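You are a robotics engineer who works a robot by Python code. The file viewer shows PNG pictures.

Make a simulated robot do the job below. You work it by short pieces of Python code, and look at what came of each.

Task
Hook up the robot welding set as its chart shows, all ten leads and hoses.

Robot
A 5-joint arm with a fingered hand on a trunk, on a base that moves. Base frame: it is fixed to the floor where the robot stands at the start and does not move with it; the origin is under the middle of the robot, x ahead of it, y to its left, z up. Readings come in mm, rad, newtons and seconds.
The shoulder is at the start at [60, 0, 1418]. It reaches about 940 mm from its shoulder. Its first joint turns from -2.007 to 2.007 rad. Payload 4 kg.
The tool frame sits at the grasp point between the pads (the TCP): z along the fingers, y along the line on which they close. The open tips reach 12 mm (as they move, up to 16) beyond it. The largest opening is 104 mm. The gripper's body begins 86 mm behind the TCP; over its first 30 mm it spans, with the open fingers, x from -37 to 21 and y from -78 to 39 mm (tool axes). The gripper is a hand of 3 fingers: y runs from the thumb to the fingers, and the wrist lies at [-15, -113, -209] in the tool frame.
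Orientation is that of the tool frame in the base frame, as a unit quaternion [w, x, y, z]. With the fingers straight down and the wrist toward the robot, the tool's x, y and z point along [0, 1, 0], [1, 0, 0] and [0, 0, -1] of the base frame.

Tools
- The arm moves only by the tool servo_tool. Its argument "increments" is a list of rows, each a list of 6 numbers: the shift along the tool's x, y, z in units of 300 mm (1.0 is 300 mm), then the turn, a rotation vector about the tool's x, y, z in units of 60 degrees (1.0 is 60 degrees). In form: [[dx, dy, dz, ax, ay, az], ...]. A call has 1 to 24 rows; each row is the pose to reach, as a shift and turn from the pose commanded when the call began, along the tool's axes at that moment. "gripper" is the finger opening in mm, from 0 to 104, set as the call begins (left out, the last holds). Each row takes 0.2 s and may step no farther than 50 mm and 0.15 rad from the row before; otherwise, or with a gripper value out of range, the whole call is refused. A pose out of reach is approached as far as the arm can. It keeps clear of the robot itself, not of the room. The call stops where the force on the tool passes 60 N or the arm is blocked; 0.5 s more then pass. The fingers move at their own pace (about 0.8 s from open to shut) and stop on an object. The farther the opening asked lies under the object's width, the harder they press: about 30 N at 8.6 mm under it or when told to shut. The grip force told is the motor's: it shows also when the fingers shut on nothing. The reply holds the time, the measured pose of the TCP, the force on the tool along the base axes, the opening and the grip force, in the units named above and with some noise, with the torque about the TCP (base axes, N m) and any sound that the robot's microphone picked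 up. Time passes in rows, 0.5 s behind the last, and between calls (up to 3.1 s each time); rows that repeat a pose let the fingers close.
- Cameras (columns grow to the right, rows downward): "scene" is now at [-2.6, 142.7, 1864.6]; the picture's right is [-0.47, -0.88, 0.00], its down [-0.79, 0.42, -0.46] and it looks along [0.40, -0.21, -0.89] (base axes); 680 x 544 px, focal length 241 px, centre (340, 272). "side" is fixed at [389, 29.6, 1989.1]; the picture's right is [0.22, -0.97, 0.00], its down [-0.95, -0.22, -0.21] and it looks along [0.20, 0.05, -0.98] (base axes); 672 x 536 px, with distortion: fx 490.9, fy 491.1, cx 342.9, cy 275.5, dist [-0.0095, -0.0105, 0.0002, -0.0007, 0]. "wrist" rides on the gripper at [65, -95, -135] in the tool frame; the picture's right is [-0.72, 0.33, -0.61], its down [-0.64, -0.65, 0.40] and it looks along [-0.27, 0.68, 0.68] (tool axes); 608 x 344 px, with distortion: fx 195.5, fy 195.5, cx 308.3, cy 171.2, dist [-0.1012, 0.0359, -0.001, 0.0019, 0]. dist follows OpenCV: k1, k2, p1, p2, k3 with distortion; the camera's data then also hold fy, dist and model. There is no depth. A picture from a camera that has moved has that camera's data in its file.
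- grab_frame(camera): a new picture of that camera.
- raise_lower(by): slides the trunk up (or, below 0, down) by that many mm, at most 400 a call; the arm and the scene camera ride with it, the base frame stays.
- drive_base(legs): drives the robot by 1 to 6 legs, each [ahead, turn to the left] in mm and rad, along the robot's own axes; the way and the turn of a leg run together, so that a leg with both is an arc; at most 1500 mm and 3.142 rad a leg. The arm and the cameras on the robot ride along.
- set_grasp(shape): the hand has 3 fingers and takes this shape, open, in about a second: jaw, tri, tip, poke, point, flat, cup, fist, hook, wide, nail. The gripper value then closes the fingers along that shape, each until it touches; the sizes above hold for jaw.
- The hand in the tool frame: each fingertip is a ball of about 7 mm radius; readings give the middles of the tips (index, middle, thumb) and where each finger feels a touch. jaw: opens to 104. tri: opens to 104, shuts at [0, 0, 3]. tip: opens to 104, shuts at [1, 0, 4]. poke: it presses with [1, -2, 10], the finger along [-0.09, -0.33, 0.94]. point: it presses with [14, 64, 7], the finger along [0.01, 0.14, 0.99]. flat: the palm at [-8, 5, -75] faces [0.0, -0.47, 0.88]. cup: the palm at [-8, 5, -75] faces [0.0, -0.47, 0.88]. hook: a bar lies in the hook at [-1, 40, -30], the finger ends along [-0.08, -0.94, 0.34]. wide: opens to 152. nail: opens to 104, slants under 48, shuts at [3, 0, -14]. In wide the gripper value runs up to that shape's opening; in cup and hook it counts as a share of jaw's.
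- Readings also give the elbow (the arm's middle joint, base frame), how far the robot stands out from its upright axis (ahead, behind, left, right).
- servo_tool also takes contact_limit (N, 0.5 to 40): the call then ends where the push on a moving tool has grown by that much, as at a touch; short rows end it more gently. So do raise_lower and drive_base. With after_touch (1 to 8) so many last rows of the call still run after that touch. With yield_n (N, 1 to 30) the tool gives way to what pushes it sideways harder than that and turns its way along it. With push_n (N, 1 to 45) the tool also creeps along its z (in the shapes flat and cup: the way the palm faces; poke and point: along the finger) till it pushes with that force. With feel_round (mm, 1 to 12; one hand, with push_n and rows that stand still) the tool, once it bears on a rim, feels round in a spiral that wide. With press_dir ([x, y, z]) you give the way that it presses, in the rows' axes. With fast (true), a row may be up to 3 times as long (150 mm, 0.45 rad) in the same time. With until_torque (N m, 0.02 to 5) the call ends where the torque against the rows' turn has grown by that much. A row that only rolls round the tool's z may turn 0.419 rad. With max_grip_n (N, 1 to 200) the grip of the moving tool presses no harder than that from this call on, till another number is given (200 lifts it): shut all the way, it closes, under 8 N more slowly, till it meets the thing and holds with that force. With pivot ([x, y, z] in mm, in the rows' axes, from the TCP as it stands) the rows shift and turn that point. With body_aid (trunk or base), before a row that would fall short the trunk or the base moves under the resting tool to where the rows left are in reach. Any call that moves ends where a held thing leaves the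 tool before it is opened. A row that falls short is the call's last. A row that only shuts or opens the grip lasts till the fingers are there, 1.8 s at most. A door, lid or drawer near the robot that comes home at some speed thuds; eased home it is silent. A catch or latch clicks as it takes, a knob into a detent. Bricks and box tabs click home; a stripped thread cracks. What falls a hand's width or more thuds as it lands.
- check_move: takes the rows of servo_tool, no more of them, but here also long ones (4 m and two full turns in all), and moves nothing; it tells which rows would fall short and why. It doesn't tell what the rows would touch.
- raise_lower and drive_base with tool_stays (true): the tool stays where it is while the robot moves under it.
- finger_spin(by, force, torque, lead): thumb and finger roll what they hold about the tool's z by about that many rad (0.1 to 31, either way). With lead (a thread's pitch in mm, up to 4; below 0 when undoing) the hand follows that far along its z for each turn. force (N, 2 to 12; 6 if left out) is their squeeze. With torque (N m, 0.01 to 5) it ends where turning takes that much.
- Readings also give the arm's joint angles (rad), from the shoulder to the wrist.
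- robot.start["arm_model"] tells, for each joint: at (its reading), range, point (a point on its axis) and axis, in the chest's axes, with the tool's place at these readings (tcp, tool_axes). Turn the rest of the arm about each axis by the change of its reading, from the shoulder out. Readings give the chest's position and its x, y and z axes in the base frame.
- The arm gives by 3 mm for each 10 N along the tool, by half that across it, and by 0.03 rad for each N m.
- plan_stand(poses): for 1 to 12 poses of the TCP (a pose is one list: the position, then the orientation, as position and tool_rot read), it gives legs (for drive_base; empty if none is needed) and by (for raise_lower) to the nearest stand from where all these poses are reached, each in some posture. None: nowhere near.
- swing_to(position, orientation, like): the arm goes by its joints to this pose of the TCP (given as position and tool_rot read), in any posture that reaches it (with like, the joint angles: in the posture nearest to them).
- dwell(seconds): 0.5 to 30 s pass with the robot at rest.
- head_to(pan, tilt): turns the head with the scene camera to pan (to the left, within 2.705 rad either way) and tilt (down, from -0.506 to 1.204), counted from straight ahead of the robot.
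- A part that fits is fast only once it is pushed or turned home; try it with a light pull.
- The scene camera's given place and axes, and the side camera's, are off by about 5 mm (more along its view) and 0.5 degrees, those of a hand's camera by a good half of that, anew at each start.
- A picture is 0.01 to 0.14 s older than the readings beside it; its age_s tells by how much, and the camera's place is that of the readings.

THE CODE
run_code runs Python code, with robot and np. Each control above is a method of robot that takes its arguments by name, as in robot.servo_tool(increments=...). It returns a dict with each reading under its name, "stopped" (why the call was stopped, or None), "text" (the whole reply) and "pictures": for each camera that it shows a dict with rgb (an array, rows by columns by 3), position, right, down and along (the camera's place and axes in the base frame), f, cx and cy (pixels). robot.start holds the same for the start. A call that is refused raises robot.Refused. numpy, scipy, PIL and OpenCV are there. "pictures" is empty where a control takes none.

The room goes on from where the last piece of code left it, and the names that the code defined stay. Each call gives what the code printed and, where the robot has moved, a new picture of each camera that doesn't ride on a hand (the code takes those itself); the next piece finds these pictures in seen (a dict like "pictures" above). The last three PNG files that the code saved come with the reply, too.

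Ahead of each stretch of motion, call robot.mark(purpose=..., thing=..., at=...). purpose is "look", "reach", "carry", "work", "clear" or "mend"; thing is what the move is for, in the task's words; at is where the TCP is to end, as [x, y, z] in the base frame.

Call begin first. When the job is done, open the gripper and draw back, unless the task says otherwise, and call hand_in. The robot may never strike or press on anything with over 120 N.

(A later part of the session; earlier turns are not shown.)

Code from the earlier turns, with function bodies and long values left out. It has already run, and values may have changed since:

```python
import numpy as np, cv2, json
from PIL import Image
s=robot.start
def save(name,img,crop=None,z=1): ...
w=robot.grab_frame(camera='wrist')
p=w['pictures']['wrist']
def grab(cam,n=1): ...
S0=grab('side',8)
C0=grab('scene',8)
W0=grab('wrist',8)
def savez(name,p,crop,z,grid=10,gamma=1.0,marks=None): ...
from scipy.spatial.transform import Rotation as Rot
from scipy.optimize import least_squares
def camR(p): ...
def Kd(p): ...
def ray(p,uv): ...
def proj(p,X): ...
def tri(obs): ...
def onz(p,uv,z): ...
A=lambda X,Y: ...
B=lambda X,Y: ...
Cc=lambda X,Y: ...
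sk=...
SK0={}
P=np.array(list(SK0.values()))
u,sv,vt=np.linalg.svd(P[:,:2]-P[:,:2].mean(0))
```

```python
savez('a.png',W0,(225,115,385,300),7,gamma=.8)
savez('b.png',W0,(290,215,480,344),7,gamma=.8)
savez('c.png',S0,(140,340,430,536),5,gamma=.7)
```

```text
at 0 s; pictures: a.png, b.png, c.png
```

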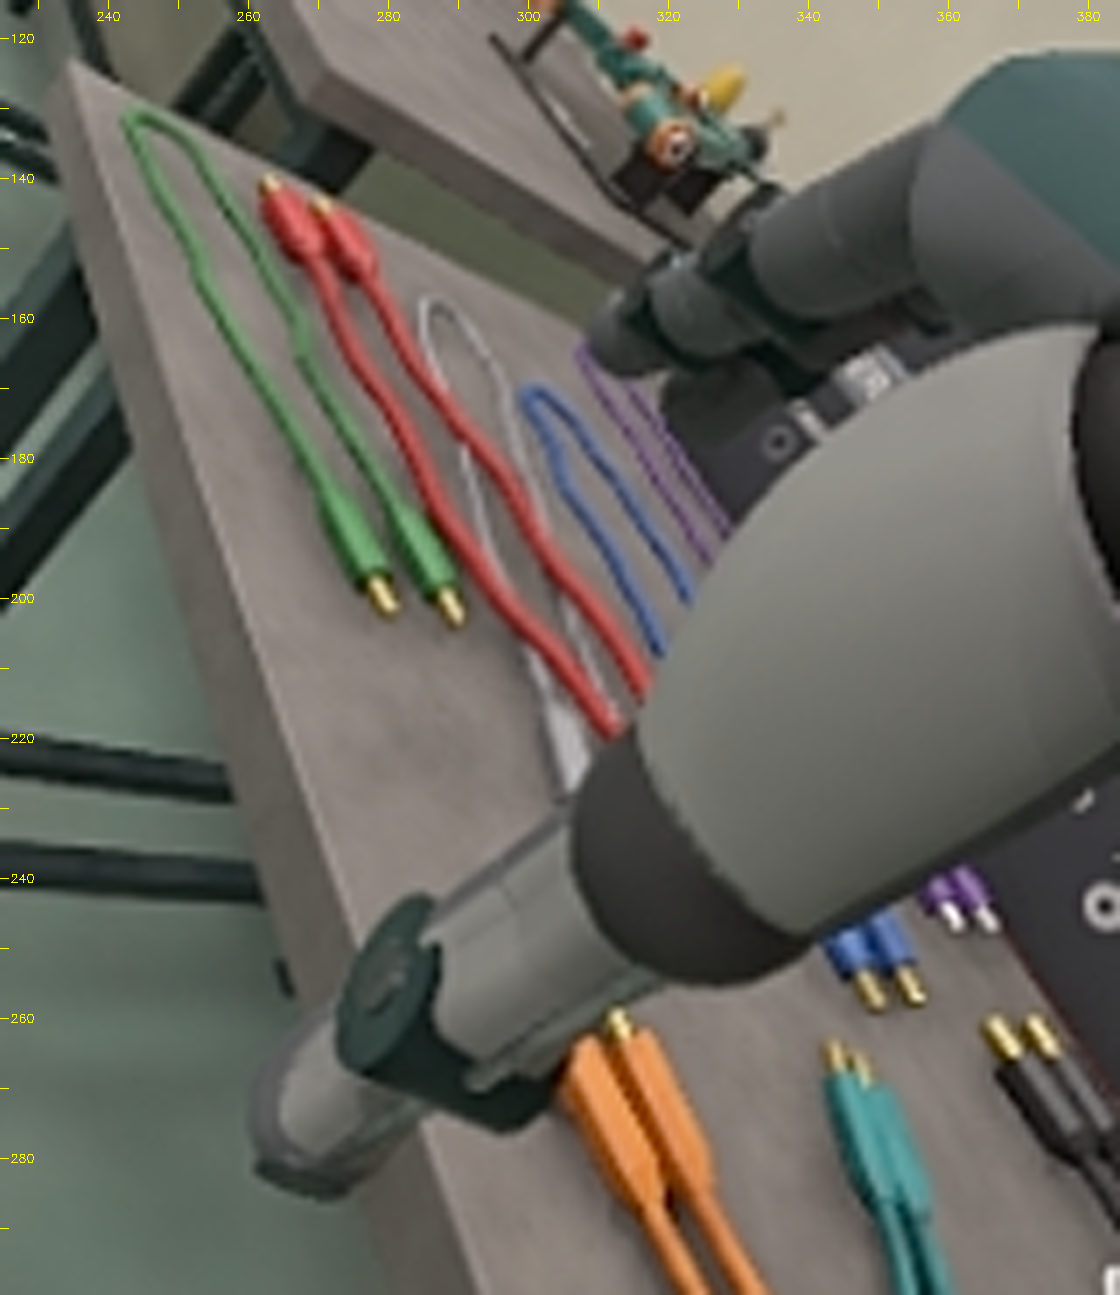

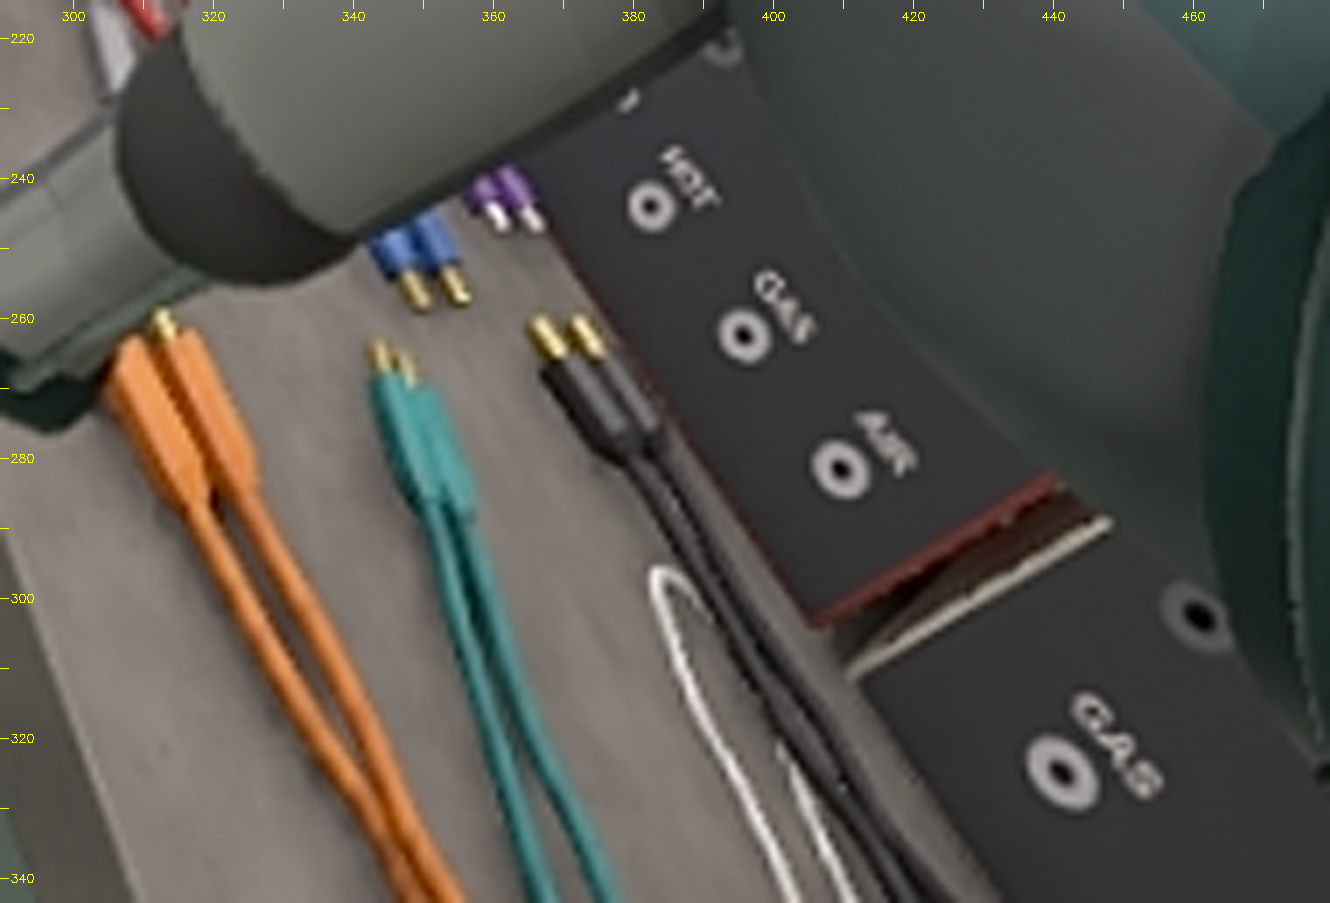

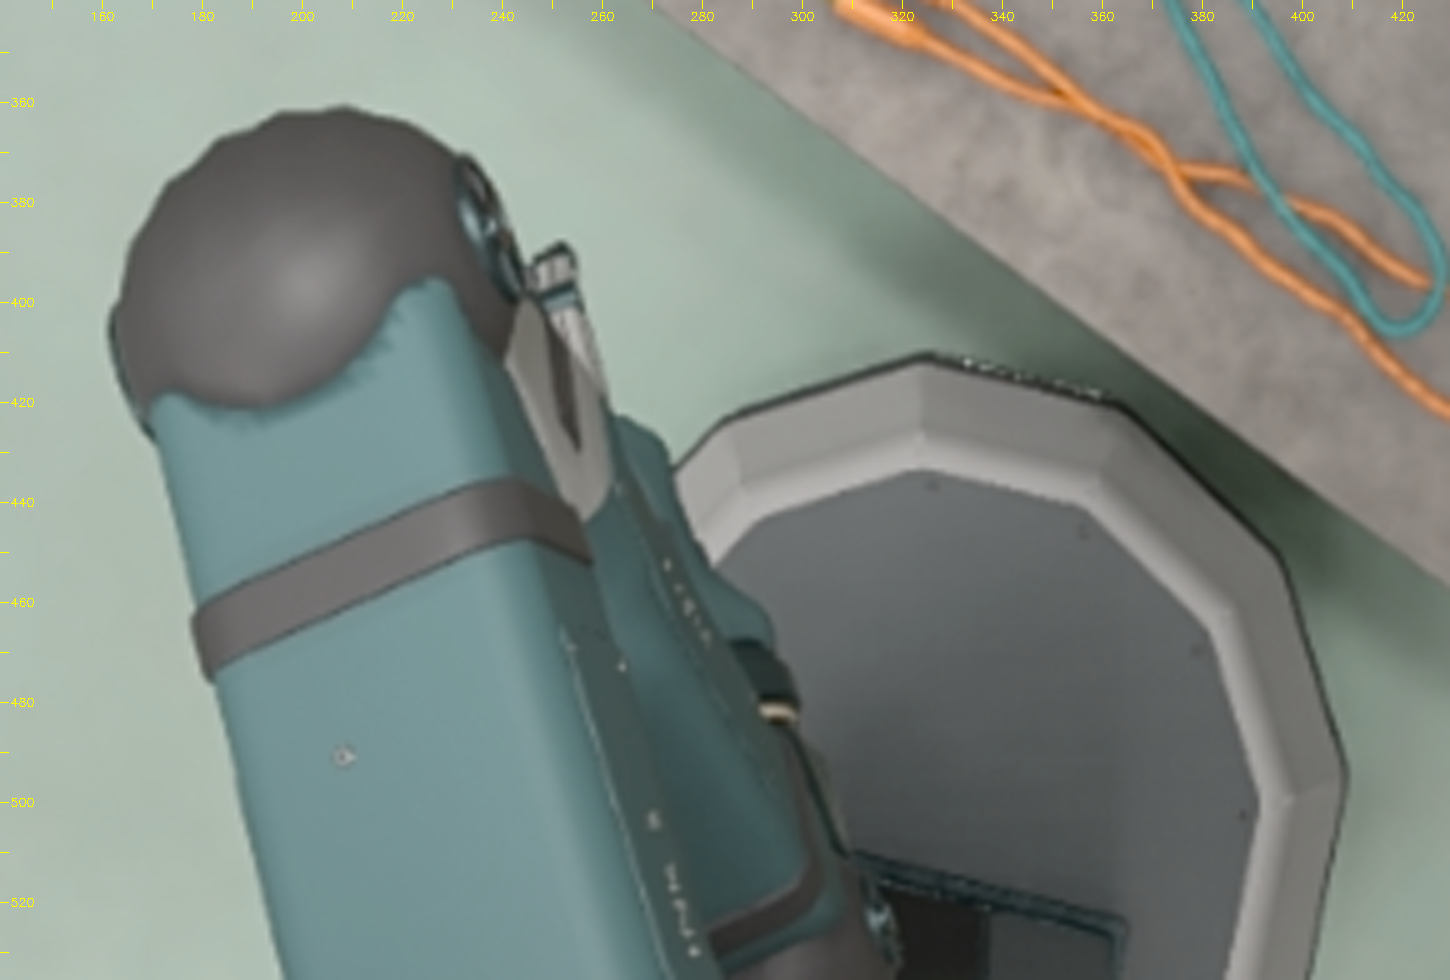

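```python
Wa=lambda X,Y:np.array([225+X/7-.5,115+Y/7-.5]);Wb=lambda X,Y:np.array([290+X/7-.5,215+Y/7-.5])
Sa=lambda X,Y:np.array([120+X/5-.5,110+Y/5-.5]);Sb=lambda X,Y:np.array([290+X/4-.5,220+Y/4-.5]);Cd=lambda X,Y:np.array([170+X/6-.5,220+Y/6-.5])
wobs={'WC_PUMP':Wa(778,441),'WF_HOT':Wb(651,206),'WF_GAS':Wb(744,335),'WF_AIR':Wb(841,469),'RB_GAS':Wb(1063,773),'RB_SENSOR':Wb(1200,617)}
# free points at known height over the table: (height, side, scene, wrist)
fp={'cornerL':(0,Sa(47,634),Cd(76,595),Wa(71,58)),
'green2':(7,Sa(661,931),Cd(538,471),Wa(383,597)),'green1':(7,Sa(701,867),None,Wa(451,607)),
'blue1':(7,Sa(1186,750),Cd(735,207),Wb(456,286)),'blue2':(7,Sa(1147,807),Cd(736,243),Wb(416,292)),
'purple1':(8,Sa(1269,525),Cd(696,96),Wb(532,217)),'purple2':(8,Sa(1225,582),Cd(695,131),Wb(497,216)),
'black1':(10,Sb(388,76),Cd(770,118),Wb(588,337)),'black2':(10,Sb(351,123),Cd(767,156),Wb(548,337)),
'red1':(10,Sa(294,471),Cd(166,410),None),'red2':(10,Sa(259,539),Cd(166,454),None),
'yel1':(8,Sb(736,882),Cd(1316,360),None),'yel2':(8,Sb(793,918),Cd(1361,355),None),
'WFcorner':(0,B(605,600),Cc(1042,412),Wb(817,631)),'RBcorner':(0,B(642,628),Cc(1056,412),Wb(847,680))}
def adj(p,x):
    q=dict(p);R=camR(p);R2=R@Rot.from_rotvec(x[3:6]).as_matrix()
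    q['position']=p['position']+R@x[:3];q['right'],q['down'],q['along']=R2.T;return q
names=list(sk);rowof={k:(0 if SK0[k][2]<880 else 1 if SK0[k][2]<960 else 2) for k in names}
def unpack(x):
    cs=[adj(p,x[6*i:6*i+6]) for i,p in enumerate((S0,C0,W0))]
    th,u0,zt=x[18:21];zr=x[21:24];vs=x[24:44];f=x[44:].reshape(-1,2)
    U=np.array([np.cos(th),np.sin(th),0]);V=np.array([-np.sin(th),np.cos(th),0])
    S={k:U*u0+V*vs[i]+np.array([0,0,zr[rowof[k]]]) for i,k in enumerate(names)}
    F={k:np.r_[f[i],zt+fp[k][0]] for i,k in enumerate(fp)}
    return cs,S,F
def res(x):
    cs,S,F=unpack(x);r=[]
    for k in names:
        r+=list((proj(cs[0],S[k])-sk[k][0])/.2)+list((proj(cs[1],S[k])-sk[k][1])/.2)
        if k in wobs:r+=list((proj(cs[2],S[k])-wobs[k])/.2)
    for k in fp:
        for c,o in zip(cs,fp[k][1:]):
            if o is not None:r+=list((proj(c,F[k])-o)/.5)
    sg=np.array([3,3,5,.005,.005,.005]*2+[1.7,1.7,3,.003,.003,.003])
    return np.r_[r,x[:18]/sg]
th=np.radians(-22.8);V=np.array([-np.sin(th),np.cos(th),0])
x0=np.r_[np.zeros(18),th,755,797,853,930,992,[SK0[k]@V for k in names],np.ravel([onz(S0,fp[k][1],800)[:2] for k in fp])]
o=least_squares(res,x0,x_scale='jac',loss='soft_l1');x=o.x
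cov=np.linalg.inv(o.jac.T@o.jac);sd=np.sqrt(np.diag(cov))
print(o.cost,len(o.fun));print(x[:18].reshape(3,6)*[1,1,1,57.3,57.3,57.3]);print(np.degrees(x[18]),x[19:24],sd[18:24]);print(dict(zip(names,x[24:44].round(1))))
cs,SK,F=unpack(x);print(F);BA0=x.copy()
print(np.round(o.fun[:-18],1))
```

```text
31.075908225751277 190
[[-0.347  0.875 -0.414  0.2   -0.12  -0.301]
 [-2.654  0.858 -2.47  -0.302 -0.241  0.058]
 [ 0.578  0.683  0.153 -0.455 -0.009 -0.106]]
-22.244770926990743 [766.856 778.603 831.679 911.685 980.094] [0.004 4.212 3.656 3.561 3.238 3.192]
{'PS_COOLER': np.float64(705.4), 'PS_FEEDER': np.float64(650.5), 'PS_ROBOT': np.float64(595.2), 'PS_PLUS': np.float64(544.8), 'PS_MINUS': np.float64(492.1), 'WC_PUMP': np.float64(671.6), 'WC_OUT': np.float64(581.3), 'WC_BACK': np.float64(505.5), 'WF_CONTROL': np.float64(374.1), 'WF_POWER': np.float64(298.7), 'WF_CRASH': np.float64(223.8), 'WF_COLD': np.float64(399.3), 'WF_HOT': np.float64(334.4), 'WF_GAS': np.float64(264.2), 'WF_AIR': np.float64(199.0), 'RB_SENSOR': np.float64(98.5), 'RB_BUS': np.float64(27.7), 'RB_JIG': np.float64(-52.1), 'RB_GAS': np.float64(78.3), 'RB_AIR': np.float64(-2.4)}
{'cornerL': array([618.386, 651.044, 778.603]), 'green2': array([541.305, 300.193, 785.603]), 'green1': array([577.439, 289.789, 785.603]), 'blue1': array([692.024,  66.544, 785.603]), 'blue2': array([658.51 ,  78.971, 785.603]), 'purple1': array([818.003,  52.006, 786.603]), 'purple2': array([782.664,  67.164, 786.603]), 'black1': array([762.414,   4.625, 788.603]), 'black2': array([726.662,  21.605, 788.603]), 'red1': array([730.397, 549.501, 788.603]), 'red2': array([691.018, 556.496, 788.603]), 'yel1': array([ 330.312, -297.451,  786.603]), 'yel2': array([ 317.905, -333.368,  786.603]), 'WFcorner': array([ 771.237, -148.637,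  778.603]), 'RBcorner': array([ 762.713, -165.683,  778.603])}
[ 0.8 -1.3 -0.2 -0.7  0.5 -0.3 -0.5 -0.3 -0.1  0.6 -0.6 -0.6 -0.3  0.2  0.3  0.9 -0.3  1.1 -0.2  0.8 -1.1  0.3  1.1  1.1 -2.9  3.1 -1.   1.1  0.4  2.6 -0.6
  0.4  0.5  2.4  0.2 -1.1  0.6 -0.6  0.2 -0.4 -0.  -0.9 -0.2  0.4 -0.1 -0.4  0.4 -1.9  0.3 -0.8  0.5 -0.7 -0.7 -0.8  0.7 -0.1  0.7 -1.2 -0.6 -0.4  0.6 -0.1
  0.  -0.2 -0.5  0.3  0.4  0.1 -0.3  0.4 -0.4 -0.2  0.2  0.1 -0.2  0.1  0.2 -0.  -1.   0.9  0.7  0.9  0.2  0.   0.1 -0.3 -0.5  0.   0.1 -0.4  0.3  0.1  0.1
  0.6 -0.8 -1.4  0.1 -0.2  0.   0.1 -0.1 -0.4 -0.1 -0.  -0.2 -0.1 -0.   0.3  0.2 -0.   0.2  0.3 -0.1 -0.2  0.2  0.1  0.4  0.1  0.  -0.6 -0.1  0.   0.1 -0.1
  0.1 -0.  -0.   0.1  0.1 -0.   0.3 -0.4  0.5  0.  -0.6  0.3 -0.4  0.1 -0.1 -0.  -0.1  0.   0.1  0.2  0.1 -0.  -0.1  0.2 -0.2 -0.3  0.8  0.2  0.3 -0.  -0.4
  0.6  0.2  0.1 -0.5  0.1  0.8  0.3 -1.7  0.2 -0.4 -0.1  0.4  0.2  1.1  0.  -0.4 -0.7]
at 0 s; pictures: none, as the robot has not moved
```

```python
import time
TH=BA0[18];U=np.array([np.cos(TH),np.sin(TH),0]);V=np.array([-np.sin(TH),np.cos(TH),0]);Z=np.array([0,0,1.])
RT=np.array([U,V,Z]).T   # table->base
toT=lambda X:np.array(X,float)@RT; toB=lambda X:np.array(X,float)@RT.T
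ZT=BA0[20];UP=BA0[19]
Sx,Cx,Wx=cs
def onu(p,uv,u):
    v=ray(p,uv);return p['position']+v*(u-p['position']@U)/(v@U)
print('PS top',toT(onu(Sx,A(52,25),UP)),toT(onu(Sx,A(840,520),UP)))
print('WF top',toT(onu(Sx,A(885,770),UP)),toT(onu(Sx,B(727,443),UP)))
print('RB top',toT(onu(Sx,B(775,470),UP)),toT(onu(Sx,B(1360,852),UP)))
s3=lambda X,Y:np.array([220+X/3-.5,20+Y/3-.5]);c5=lambda X,Y:np.array([170+X/5-.5,110+Y/5-.5])
for n,a,b in [('BL',(490,402),(500,449)),('BR',(992,722),(941,413)),('TL',(612,47),(405,100)),('TR',(1299,466),(948,61))]:
    X,r=tri([(Sx,s3(*a)),(Cx,c5(*b))]);print('chart',n,toT(X),r)
print('cornerR',toT(onz(Sx,Sb(752,1088),ZT)))
print('left foot',toT(onz(Wx,[163,254],0)),toT(onz(Cx,[250,342],0)))
def planview(p,name=None,z=None,ur=(300,800),vr=(-260,880),sc=1.4,gamma=.8,marks=None):
    z=ZT+7 if z is None else z
    vs=np.arange(vr[1],vr[0],-1/sc);us=np.arange(ur[1],ur[0],-1/sc)
    VV,UU=np.meshgrid(vs,us);X=toB(np.c_[UU.ravel(),VV.ravel(),np.full(UU.size,z)])
    uv=proj(p,X).astype(np.float32).reshape(*UU.shape,2)
    im=cv2.remap(p['rgb'],uv[...,0],uv[...,1],cv2.INTER_CUBIC)
    im=(255*(im/255.)**gamma).astype(np.uint8)
    st=100 if sc<2.5 else 20
    for v in range(int(np.ceil(vr[0]/st))*st,int(vr[1]),st):
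        X=int((vr[1]-v)*sc);cv2.line(im,(X,0),(X,10),(255,255,0),1);cv2.putText(im,str(v),(X-14,24),0,.45,(255,255,0),1)
        for u in range(int(np.ceil(ur[0]/st))*st,int(ur[1]),st):
            cv2.circle(im,(X,int((ur[1]-u)*sc)),1,(255,255,0),-1)
    for u in range(int(np.ceil(ur[0]/st))*st,int(ur[1]),st):
        Y=int((ur[1]-u)*sc);cv2.line(im,(0,Y),(10,Y),(255,255,0),1);cv2.putText(im,str(u),(12,Y+5),0,.45,(255,255,0),1)
    if marks is not None:
        for m in marks: cv2.drawMarker(im,(int((vr[1]-m[1])*sc),int((ur[1]-m[0])*sc)),(255,0,255),cv2.MARKER_CROSS,9,1)
    if name:Image.fromarray(im).save(name)
    return im
planview(Sx,'a.png')
savez('b.png',C0,(0,200,680,544),2,gamma=.7,grid=20)
```

```text
PS top [ 766.856  736.788 1126.195] [ 766.856  458.885 1132.207]
WF top [ 766.856  439.878 1005.578] [766.856 155.015 997.546]
RB top [ 766.856  136.001 1000.923] [ 766.856  -99.514 1003.534]
chart BL [ 793.198  387.89  1005.231] [array([-0.36, -0.2 ]), array([ 0.19, -0.02])]
chart BR [ 800.667  -32.674 1000.081] [array([0.51, 0.26]), array([-0.23,  0.06])]
chart TL [ 876.771  389.639 1289.927] [array([0.37, 0.22]), array([-0.19, -0.  ])]
chart TR [ 874.136  -30.651 1294.325] [array([0.08, 0.03]), array([-0.03,  0.01])]
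cornerR [ 327.788 -220.935  778.603]
left foot [372.359 788.965   0.   ] [358.087 786.452   0.   ]
at 0 s; pictures: a.png, b.png
```

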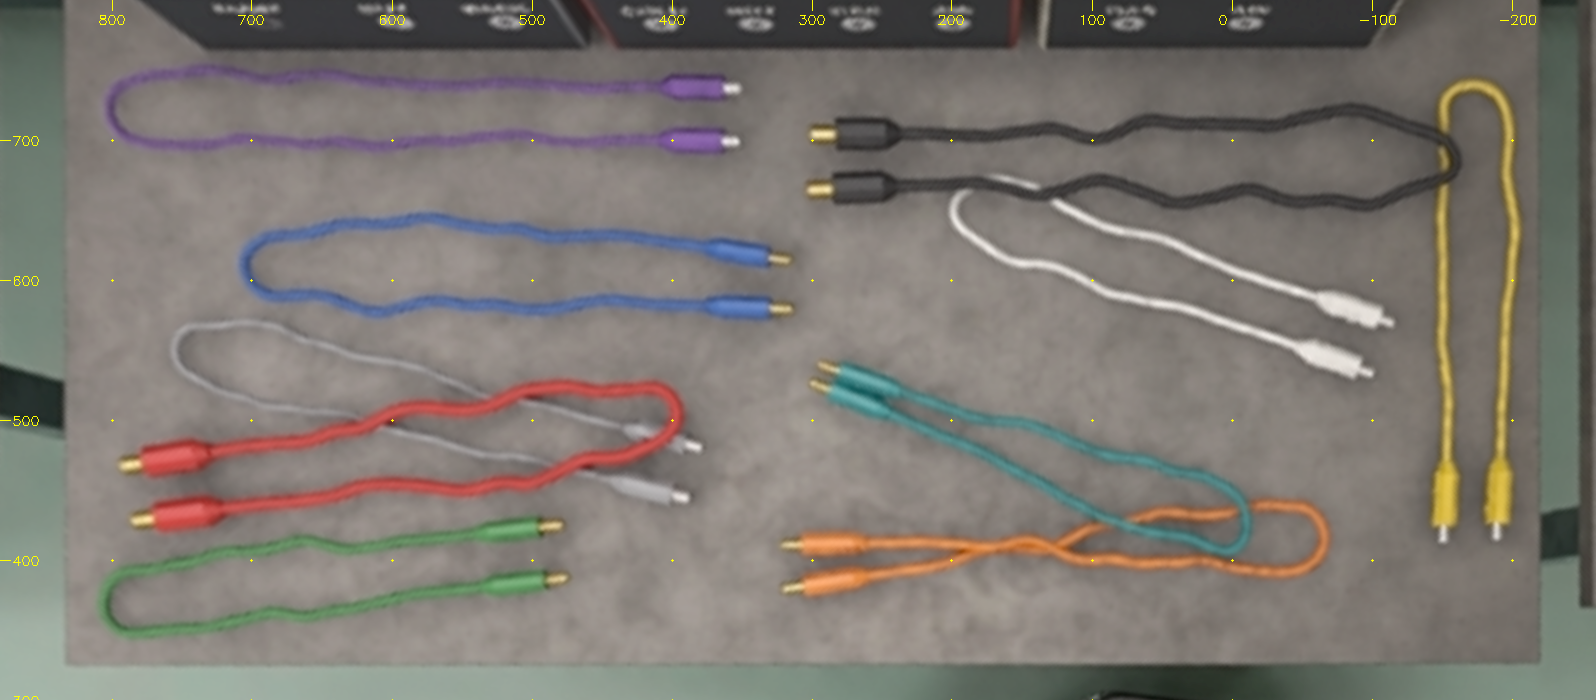

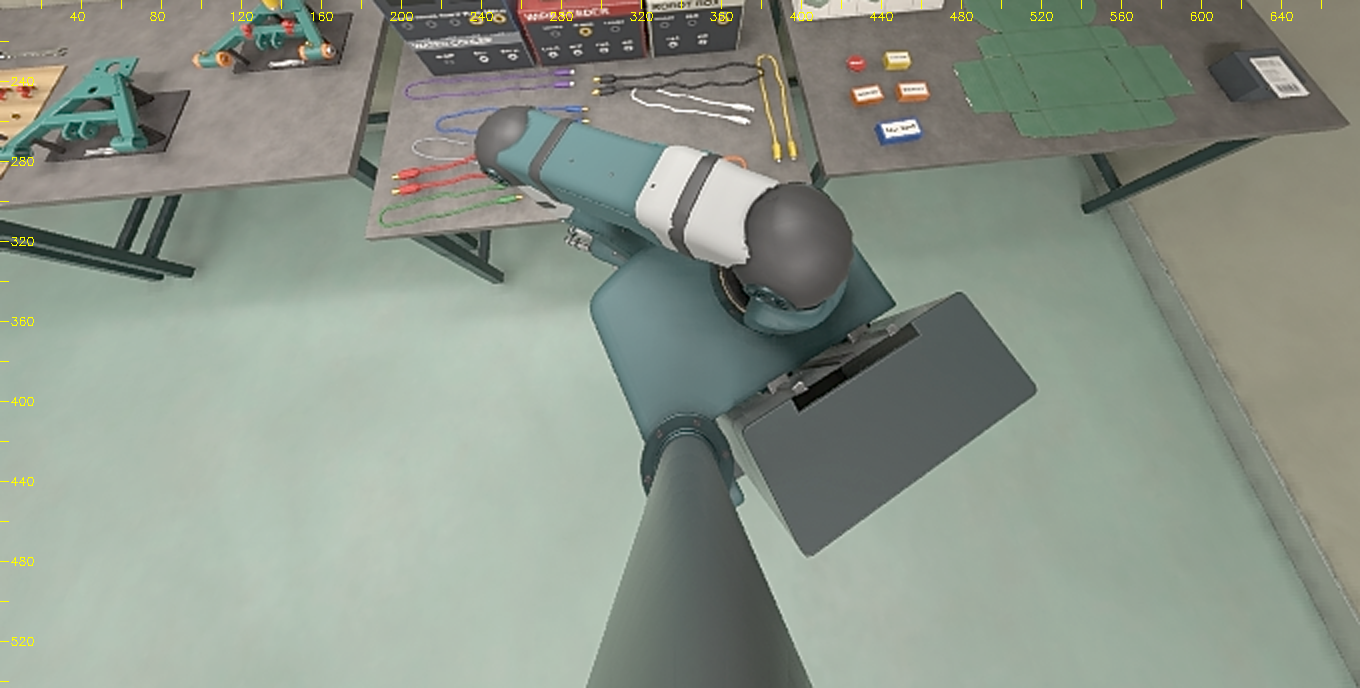

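```python
S1=grab('side',30);Sx=adj(S1,BA0[:6])
planview(Sx,'a.png',ur=(560,760),vr=(200,440),sc=5)
planview(Sx,'b.png',ur=(360,560),vr=(220,560),sc=4.5)
planview(Sx,'c.png',ur=(390,620),vr=(-220,-20),sc=5)
for z in (200,300):
    print([onz(Sx,uv,z)[:2].round() for uv in [(285,423),(325,410),(363,420),(395,450),(409,494),(404,536)]])
for z in (1300,):
    print([onz(Cx,np.array(uv)/2+[0,200],z)[:2].round() for uv in [(590,300),(645,252),(860,250),(895,303),(645,435)]])
```

```text
[array([207., 197.]), array([282.,  71.]), array([279., -67.]), array([ 207., -197.]), array([  78., -273.]), array([ -55., -284.])]
[array([217., 188.]), array([288.,  69.]), array([285., -61.]), array([ 217., -184.]), array([  96., -256.]), array([ -30., -267.])]
[array([124., 197.]), array([144., 118.]), array([  27., -108.]), array([ -40., -106.]), array([-23., 199.])]
at 0 s; pictures: a.png, b.png, c.png
```

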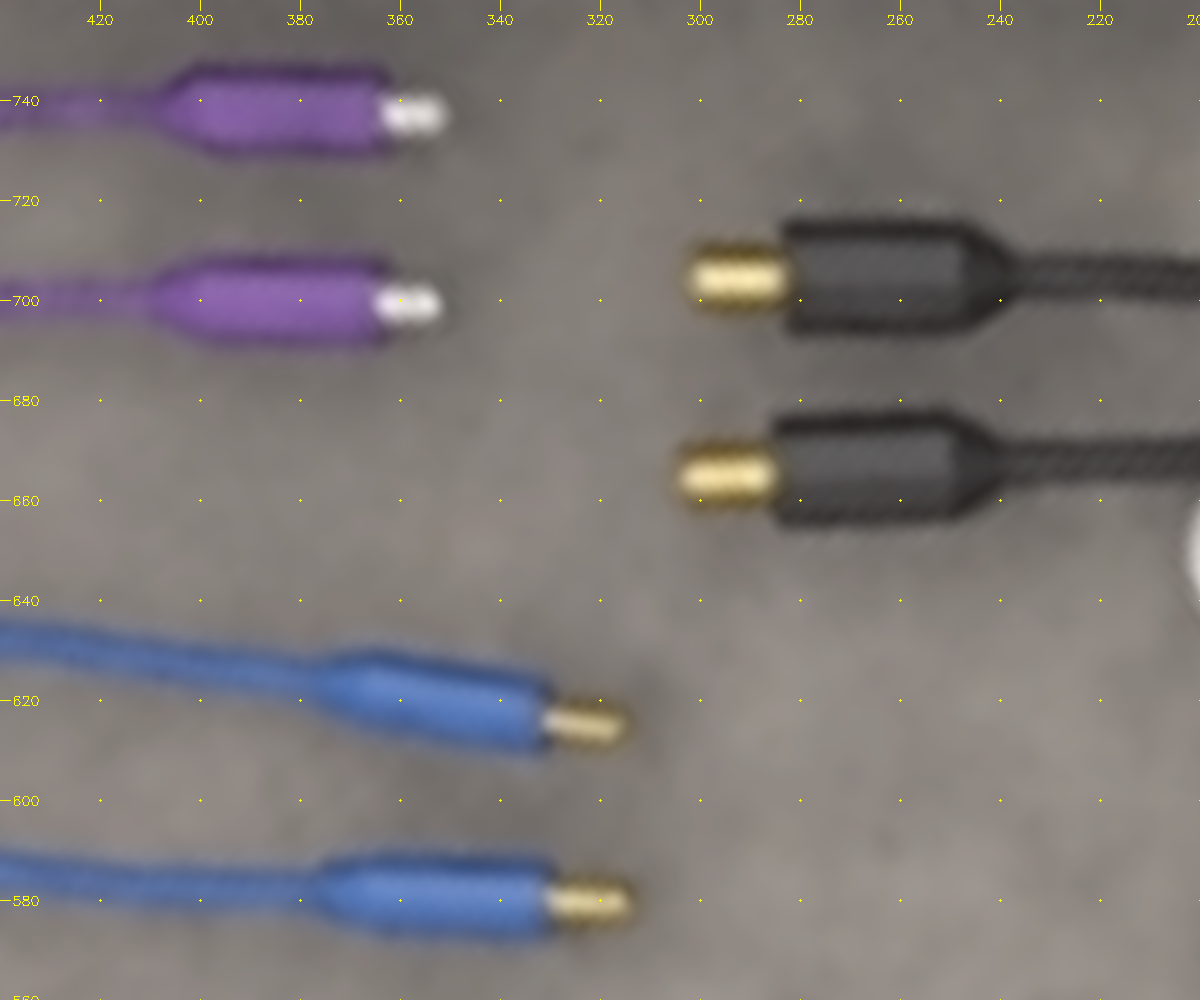

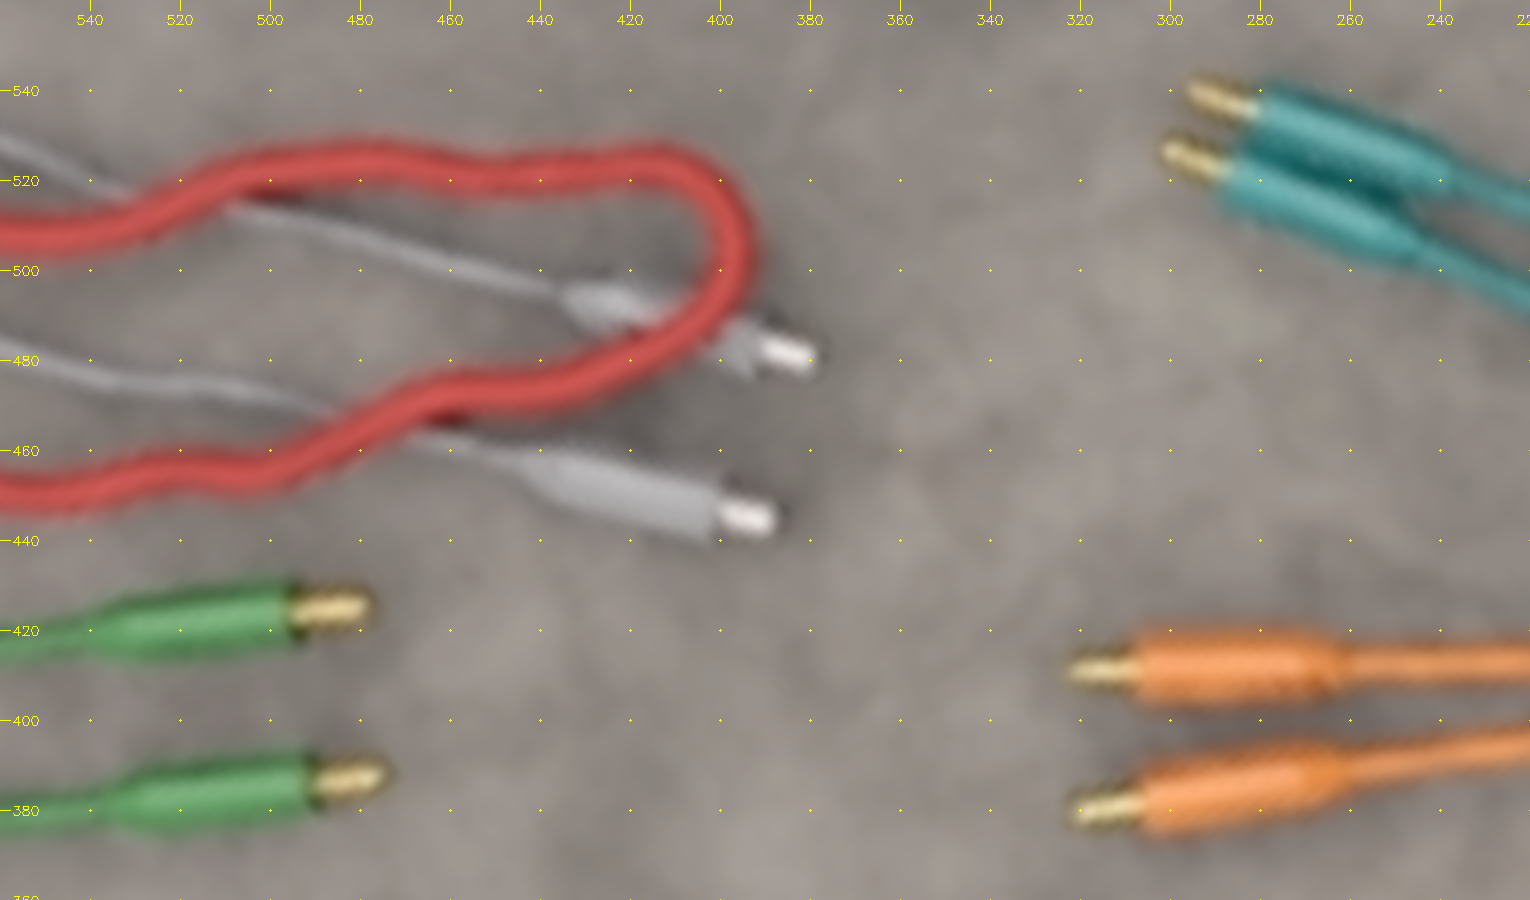

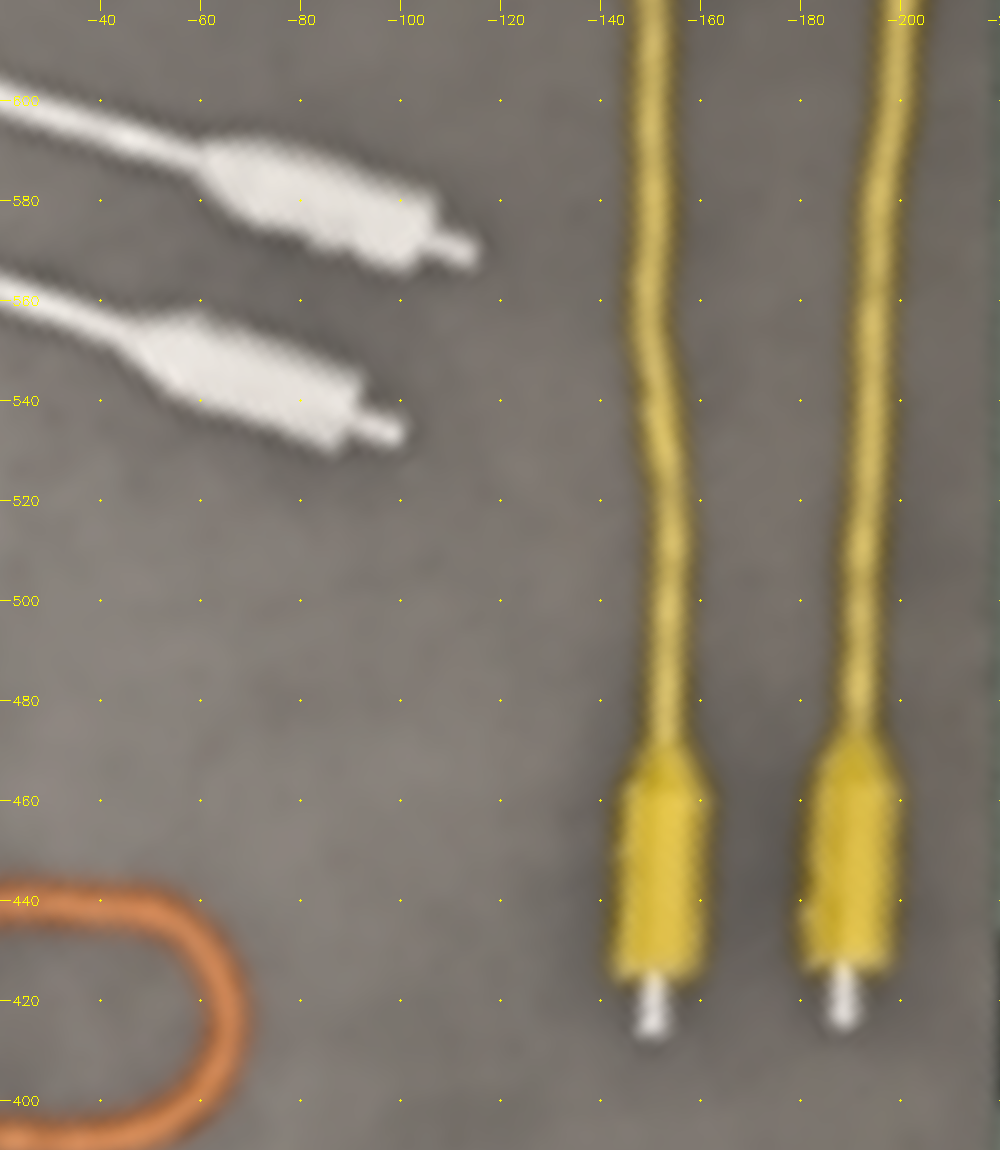

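```python
from scipy.optimize import brentq
from scipy.interpolate import PchipInterpolator
from scipy.ndimage import gaussian_filter1d, map_coordinates, gaussian_filter
am=robot.start['arm_model']
def orth(R):
    u,_,vt=np.linalg.svd(R);return u@vt
Rt0=orth(np.array(am['tool_axes']).T)
A_T=Rt0.T@np.array(am['axis'][6]);A_T/=np.linalg.norm(A_T)
W_T=Rt0.T@(np.array(am['point'][5])-np.array(am['tcp']))
print(A_T,W_T)
Rz=lambda a:Rot.from_rotvec([0,0,a]).as_matrix();Ry=lambda a:Rot.from_rotvec([0,a,0]).as_matrix();Rx=lambda a:Rot.from_rotvec([a,0,0]).as_matrix()
_a=np.array(am['axis'][6]);_psi=np.arctan2(_a[1],_a[0]);_phi=np.arcsin(-_a[2]/np.linalg.norm(_a))
R00=(Rz(_psi)@Ry(_phi)@Rx(am['at'][6])).T@Rt0
q2R=lambda q:Rot.from_quat([q[1],q[2],q[3],q[0]]).as_matrix()
R2q=lambda R:np.roll(Rot.from_matrix(R).as_quat(),1)
rad=np.radians;deg=np.degrees
wrap=lambda a:(a+np.pi)%(2*np.pi)-np.pi
# everything below is in the table frame T (u into the panels, v to the left, z up)
class G:pass
g=G();g.log=[]
def upd(r,quiet=False,moved_base=False):
    g.r=r;g.p=toT(r['position']);g.R=RT.T@q2R(r['tool_rot']);g.F=toT(r['ft_force']);g.q=np.array(r['joint angles'])
    ca=np.array(r['chest axes']);s=toT(np.array(r['chest position'])+60*ca[0])
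    if moved_base or not hasattr(g,'sl'):g.sl=[]
    g.sl.append(s[:2]);g.s=np.r_[np.mean(g.sl,0),s[2]];g.h=np.arctan2(toT(ca[0])[1],toT(ca[0])[0])
    g.log.append({k:v for k,v in r.items() if k not in('pictures',)})
    if not quiet:
        extra=[l for l in r['text'].split('\n') if l.split(':')[0] not in ('t','position','tool_rot','ft_force','wrist_torque','gripper_width','finger_force','shape','fingertips','joint angles','elbow','trunk travel left (down, up)','robot x, y, heading','stands out','chest position','chest axes','head pan, tilt')]
        print('t',r['t'],'p',g.p.round(1),'F',g.F.round(1),'open',r['gripper_width'],'grip',r['finger_force'],'stop',r['stopped'],extra)
    return r
upd(robot.start);g.cp,g.cR=g.p.copy(),g.R.copy()
def pose5(p,phi,q7,s=None):
    s=g.s if s is None else s
    M=Ry(phi)@Rx(q7)@R00;off=-(M@W_T)[1]
    d=p[:2]-s[:2];psi=np.arctan2(d[1],d[0])-np.arcsin(off/np.linalg.norm(d))
    return Rz(psi)@M
def to5(p,R,s=None):
    s=g.s if s is None else s
    w=p+R@W_T;psi=np.arctan2(w[1]-s[1],w[0]-s[0]);a=Rz(-psi)@R@A_T
    phi=np.arctan2(-a[2],a[0]);M=(Rz(psi)@Ry(phi)).T@R@R00.T
    return phi,np.arctan2(M[2,1]-M[1,2],M[1,1]+M[2,2]),np.arcsin(a[1]),psi
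L1,L2=342.3,356.6
def joints(p,R,s=None,h=None):
    s=g.s if s is None else s;h=g.h if h is None else h
    phi,q7,e,psi=to5(p,R,s);w=p+R@W_T;r=np.linalg.norm(w[:2]-s[:2]);dz=s[2]-w[2];D=np.hypot(r,dz)
    c=(D*D-L1*L1-L2*L2)/(2*L1*L2);el=np.arccos(np.clip(c,-1,1))
    p1=np.arctan2(dz,r)-np.arctan2(L2*np.sin(el),L1+L2*np.cos(el))
    elb=s+L1*np.array([np.cos(p1)*np.cos(psi),np.cos(p1)*np.sin(psi),-np.sin(p1)])
    return dict(D=D,r=r,j1=wrap(psi-h),j2=p1+1.4615,j4=el+.214,j6=phi-(p1+el)-.105,q7=q7,phi=phi,psi=psi,e=e,w=w,elb=elb)
def fj(j):return 'D%.0f r%.0f radial%.0f j1 %.0f j2 %.2f j4 %.2f j6 %.2f roll%.0f pitch%.0f'%(j['D'],j['r'],deg(j['psi']),deg(j['j1']),j['j2'],j['j4'],j['j6'],deg(j['q7']),deg(j['phi']))
print(fj(joints(g.p,g.R)),g.q,deg(joints(g.p,g.R)['e']))
def Rgrasp(hd,al,rho,typ):
    d=np.array([np.cos(hd),np.sin(hd),0]);z=np.sin(al)*d-np.cos(al)*Z;x=typ*(np.cos(al)*d+np.sin(al)*Z);y=np.cross(z,x)
    R=np.array([x,y,z]).T
    Rr=Rot.from_rotvec(d*rho).as_matrix()
    if (Rr@y)[2]*rho<0:Rr=Rr.T
    return Rr@R      # rho>0: finger side higher, thumb lower
def solve_grasp(c,hd,rho,typ,s=None):
    f=lambda al:to5(c,Rgrasp(hd,al,rho,typ),s)[2]
    al=brentq(f,rad(-70),rad(80));return al,Rgrasp(hd,al,rho,typ)
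def align(a,b):
    v=np.cross(a,b);n=np.linalg.norm(v)
    return Rot.from_rotvec(v/n*np.arctan2(n,a@b)).as_matrix() if n>1e-9 else np.eye(3)
EU=np.array([1.,0,0])
def solve_ins(face,f_t,d_t,s=None,dw=EU):
    # face: where the plug's front face is to be; f_t, d_t: that face and the plug's axis in the tool frame
    R0=align(d_t,dw);a=R0@A_T;b=np.cross(Z,dw);b/=np.linalg.norm(b);t0=np.arctan2(a@b,-a@np.cross(dw,b))
    def mk(t):
        R=Rot.from_rotvec(dw*(t-t0)).as_matrix()@R0;return face-R@f_t,R
    t=brentq(lambda t:to5(*mk(t),s)[2],rad(-75),rad(75));return mk(t)
SOCK={k:toT(v) for k,v in SK.items()}
PL={'black1':(703.1,282.4,90.5),'black2':(664.4,284.7,92),'purple1':(737,362,-90.5),'purple2':(699.2,363.5,-91),'blue1':(616.5,331,-99),'blue2':(580,330,-91.5),
'green1':(424,495,-85),'green2':(386,491,-85),'grey1':(482.5,391,-104),'grey2':(446,401,-104),'teal1':(535.5,280.5,70),'teal2':(522,287.5,68),'orange1':(411,307.5,91),'orange2':(381.5,305.5,100),
'white1':(573,-105,-109),'white2':(537,-90,-109),'yellow1':(424.5,-151,177),'yellow2':(427,-189,177),'red1':(469.5,778,98),'red2':(429,769,95)}
KIND={'black':'p','red':'p','blue':'h','green':'h','teal':'h','orange':'h','purple':'d','grey':'d','white':'d','yellow':'d'}
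DIM={'p':dict(r=11,pin=18,pr=6.5,ring=15),'h':dict(r=7.7,pin=16,pr=4.5,ring=12),'d':dict(r=8.5,pin=12,pr=5,ring=12)}
def dim(n):return DIM[KIND[n.rstrip('12')]]
def trial(n,sock,typ,s,rho=6,back=22,h=0):
    u,v,hd=PL[n];hd=rad(hd);d=np.array([np.cos(hd),np.sin(hd),0]);f=np.array([u,v,ZT+dim(n)['r']]);c=f-back*d+Z*4
    s=np.array(s,float);al,R=solve_grasp(c,hd,rad(rho),typ,s)
    print(n,'alpha %.0f'%deg(al),fj(joints(c,R,s,rad(h))))
    p2,R2=solve_ins(SOCK[sock],R.T@(f-c),R.T@d,s);j=joints(p2,R2,s,rad(h))
    print('   ',sock,fj(j),'wrist',(j['w']-SOCK[sock]).round(),'cam',(p2+R2@[65,-95,-135]-SOCK[sock]).round())
trial('black2','RB_JIG',1,(55,23,1240),h=22)
trial('black1','PS_MINUS',1,(130,40,1240))
trial('purple2','PS_ROBOT',-1,(150,620,1240));trial('purple1','RB_BUS',-1,(150,620,1240),rho=15)
trial('blue1','WF_COLD',-1,(150,620,1240));trial('blue2','WC_OUT',-1,(150,620,1240))
trial('white2','WC_PUMP',-1,(150,400,1240));trial('green1','WF_GAS',1,(100,320,1240));trial('yellow1','WF_CRASH',1,(100,320,1240));trial('red1','WF_POWER',1,(100,420,1240))
```

```text
[0.    0.602 0.799] [ -15.112 -113.476 -209.211]
t 0.0 p [188.4 275.2 955.9] F [-0.6 -0.1  0.6] open 103.7 grip 0.1 stop None []
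D344 r86 radial59 j1 36 j2 1.69 j4 2.33 j6 -2.01 roll3 pitch25 [-0.639  1.684  0.     2.328  0.    -2.011  0.056] 0.06365598233606051
black2 alpha 15 D570 r507 radial19 j1 -3 j2 1.31 j4 1.45 j6 -0.40 roll21 pitch45
    RB_JIG D637 r629 radial-9 j1 -31 j2 1.18 j4 1.07 j6 0.68 roll90 pitch78 wrist [-91. -27. 230.] cam [  5. -12. 178.]
black1 alpha 16 D533 r464 radial18 j1 18 j2 1.26 j4 1.62 j6 -0.53 roll23 pitch44
    PS_MINUS D665 r663 radial35 j1 35 j2 1.20 j4 0.84 j6 0.82 roll136 pitch74 wrist [-94. -71. 219.] cam [  3. -47. 172.]
purple2 alpha 20 D521 r452 radial-23 j1 -23 j2 1.24 j4 1.67 j6 -0.58 roll-28 pitch43
    PS_ROBOT D539 r538 radial1 j1 1 j2 0.81 j4 1.59 j6 0.47 roll-101 pitch74 wrist [-79.  39. 232.] cam [-129.   -7.  144.]
purple1 alpha 22 D541 r459 radial-22 j1 -22 j2 1.31 j4 1.59 j6 -0.74 roll-26 pitch34
    RB_BUS D730 r720 radial-43 j1 -43 j2 1.63 j4 0.21 j6 0.88 roll-149 pitch66 wrist [-87. 105. 207.] cam [-133.   34.  136.]
blue1 alpha 18 D474 r397 radial-29 j1 -29 j2 1.19 j4 1.86 j6 -0.72 roll-26 pitch44
    WF_COLD D595 r567 radial-17 j1 -17 j2 1.20 j4 1.32 j6 0.35 roll-119 pitch75 wrist [-74.  58. 229.] cam [-126.    7.  146.]
blue2 alpha 28 D442 r349 radial-31 j1 -31 j2 1.21 j4 1.99 j6 -0.94 roll-38 pitch40
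    WC_OUT D542 r509 radial0 j1 0 j2 1.11 j4 1.58 j6 0.06 roll-108 pitch68 wrist [-108.   41.  222.] cam [-143.  -12.  132.]
white2 alpha 29 D529 r454 radial-49 j1 -49 j2 1.27 j4 1.64 j6 -0.66 roll-39 pitch39
    WC_PUMP D600 r571 radial27 j1 27 j2 1.22 j4 1.29 j6 0.17 roll-78 pitch64 wrist [-110.   -8.  225.] cam [-144.  -41.  124.]
green1 alpha 31 D623 r551 radial37 j1 37 j2 1.47 j4 1.15 j6 1.43 roll-139 pitch142
    WF_GAS D566 r529 radial-8 j1 -8 j2 1.18 j4 1.47 j6 0.06 roll101 pitch65 wrist [-143.  -18.  208.] cam [-36. -19. 179.]
yellow1 alpha 50 D861 r792 radial-50 j1 -50 j2 1.86 j4 0.21 j6 2.16 roll-122 pitch153
    WF_CRASH D510 r485 radial-11 j1 -11 j2 1.00 j4 1.72 j6 -0.25 roll111 pitch52 wrist [-191.    2.  171.] cam [-83. -20. 169.]
red1 alpha 29 D435 r329 radial38 j1 38 j2 1.25 j4 2.01 j6 -1.01 roll39 pitch39
    WF_POWER D558 r545 radial-14 j1 -14 j2 1.01 j4 1.51 j6 0.21 roll94 pitch66 wrist [-137.   -9.  212.] cam [-31. -10. 180.]
at 0 s; pictures: none, as the robot has not moved
```

```python
def key(p,R):
    phi,q7,_,_=to5(p,R);return np.r_[p,phi,q7]
def path(keys,step=40,ang=.12,ease=True,start=None):
    # keys: rows of (u,v,z,pitch,roll); smooth curve from the commanded pose through them
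    K=np.array([key(g.cp,g.cR) if start is None else start]+[np.array(k,float) for k in keys])
    seg=np.maximum(np.linalg.norm(np.diff(K[:,:3],axis=0),axis=1)/step,np.linalg.norm(np.diff(K[:,3:],axis=0),axis=1)/ang)+1e-6
    t=np.r_[0,np.cumsum(seg)];f=PchipInterpolator(t,K) if len(K)>2 else (lambda x:K[0]+np.outer(x/t[-1],K[1]-K[0]))
    tt=np.linspace(0,t[-1],300);D=f(tt);Rs=Rot.from_matrix([pose5(k[:3],k[3],k[4]) for k in D])
    c=np.r_[0,np.cumsum(np.maximum(np.linalg.norm(np.diff(D[:,:3],axis=0),axis=1)/step,(Rs[:-1].inv()*Rs[1:]).magnitude()/ang)+1e-9)]
    n=int(np.ceil(c[-1]))
    if ease and n>=3:
        w=np.ones(n+2);w[0]=.55;w[-1]=.35;w[-2]=.75
    else:w=np.ones(max(n,1))
    cc=np.cumsum(w)/w.sum()*c[-1]
    return [(k[:3],pose5(k[:3],k[3],k[4])) for k in f(np.interp(cc,c,tt))]
def rows(poses):
    return [[float(x) for x in np.r_[g.cR.T@(p-g.cp)/300,Rot.from_matrix(g.cR.T@R).as_rotvec()/rad(60)]] for p,R in poses]
def check(poses):
    ps=poses if len(poses)<=24 else [poses[int(i)] for i in np.linspace(0,len(poses)-1,24).round()]
    return robot.check_move(increments=rows(ps))['text']
def sync():g.cp,g.cR=g.p.copy(),g.R.copy()
def run(poses,quiet=False,**kw):
    nch=int(np.ceil(len(poses)/24));sz=int(np.ceil(len(poses)/nch))
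    for i in range(0,len(poses),sz):
        ch=poses[i:i+sz];r=robot.servo_tool(increments=rows(ch),**kw);upd(r,quiet and not r['stopped'])
        if r['stopped'] or 'push_n' in kw or 'yield_n' in kw:
            sync();return r
        g.cp,g.cR=ch[-1][0].copy(),ch[-1][1].copy()
    if not quiet:print('   off',(g.p-g.cp).round(1),deg(Rot.from_matrix(g.R@g.cR.T).as_rotvec()).round(2))
    return r
def mark(purpose,thing,p):robot.mark(purpose=purpose,thing=thing,at=[float(x) for x in toB(p).round(1)])
def plugpose(n):
    u,v,hd=PL[n];hd=rad(hd);return np.array([u,v,ZT+dim(n)['r']]),np.array([np.cos(hd),np.sin(hd),0]),hd
f,d,hd=plugpose('black2');c=f-22*d+Z*4
al,Rg=solve_grasp(c,hd,rad(4),1);kg=key(c,Rg)
pre=kg+[-10,-12,85,0,0]
P=path([[400,265,1030,rad(35),rad(10)],pre+[0,0,180,0,0]],step=46)
print(len(P),check(P))
mark('reach','black lead',pre[:3])
r=run(P,gripper=34)
print(r['text'])
```

```text
13 every row is in reach
fingertips at the last pose, as now bent (base frame): [[759.0, -29.0, 1059.0], [754.0, -45.0, 1054.0], [647.0, 6.0, 1051.0]]
t 3.1 p [ 654.3  252.2 1057.9] F [-0.6 -0.2  0.1] open 34.3 grip 0.0 stop None ["joints allow a turn about the tool's z of: [0.0, 0.0]"]
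   off [-0.8  1.5 -0.7] [-0.23  0.33  0.21]
t: 3.1
position: [701.1, -14.3, 1057.9]
tool_rot: [-0.045, 0.814, 0.567, 0.121]
ft_force: [-0.6, 0.0, 0.1]
wrist_torque: [0.01, 0.01, -0.02]
gripper_width: 34.3
finger_force: 0.0
shape: jaw
fingertips: [[6.0, 24.0, 3.0], [-10.7, 23.7, 2.4], [0.3, -24.1, 3.0]]
joint angles: [0.065, 1.054, 0.0, 1.639, 0.0, -0.3, 0.375]
elbow: [372.5, -18.8, 1553.9]
joints allow a turn about the tool's z of: [0.0, 0.0]
trunk travel left (down, up): [-931.0, 59.0]
robot x, y, heading: [1.1, -2.5, -0.003]
stands out: [753.0, 286.0, 326.0, 326.0]
chest position: [-1.3, 0.2, 1418.0]
chest axes: [[1.0, 0.0, 0.0], [0.0, 1.0, 0.0], [0.0, 0.0, 1.0]]
head pan, tilt: [-0.489, 1.098]
at 3 s; pictures: scene, side
```

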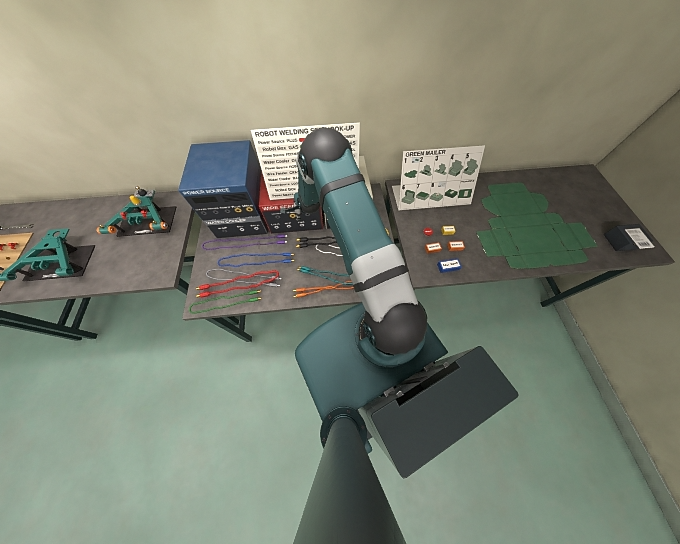

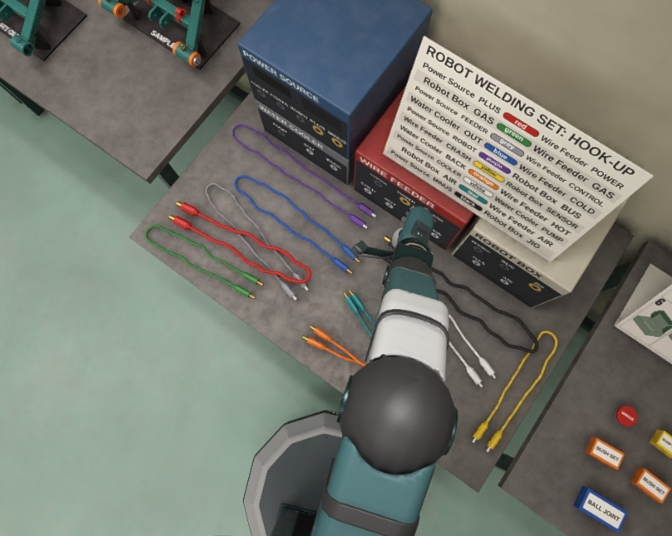

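```python
WV=[]  # wrist views kept for calibration
def wview(n=6):
    p=grab('wrist',n);p['tp']=g.p.copy();p['tR']=g.R.copy();WV.append(p);return p
W1=wview();Sh=grab('side',6);Ch=grab('scene',6)
savez('a.png',W1,(0,0,608,344),2.4,grid=20,gamma=.8)
tp=lambda X,p=None,R=None:toB((g.p if p is None else p)+np.array(X,float)@(g.R if R is None else R).T)
mk=tp([[0,0,0],[65,-95,-135],W_T,[0,39,-86],[0,-78,-86]])
savez('b.png',Sh,(330,180,490,340),6,gamma=.7,marks=proj(adj(Sh,BA0[:6]),mk))
mark('reach','black lead',pre[:3])
r=upd(robot.raise_lower(by=-180));g.cp=g.cp+[0,0,-180];print(g.p-g.cp)
W2=wview();savez('c.png',W2,(0,0,608,344),2.4,grid=20,gamma=.8)
```

```text
t 5.9 p [652.6 250.7 878.5] F [ 0.2 -0.6 -0.1] open 34.3 grip 0.1 stop None []
[-2.605 -0.019 -0.103]
at 6 s; pictures: scene, side, a.png, b.png, c.png
```

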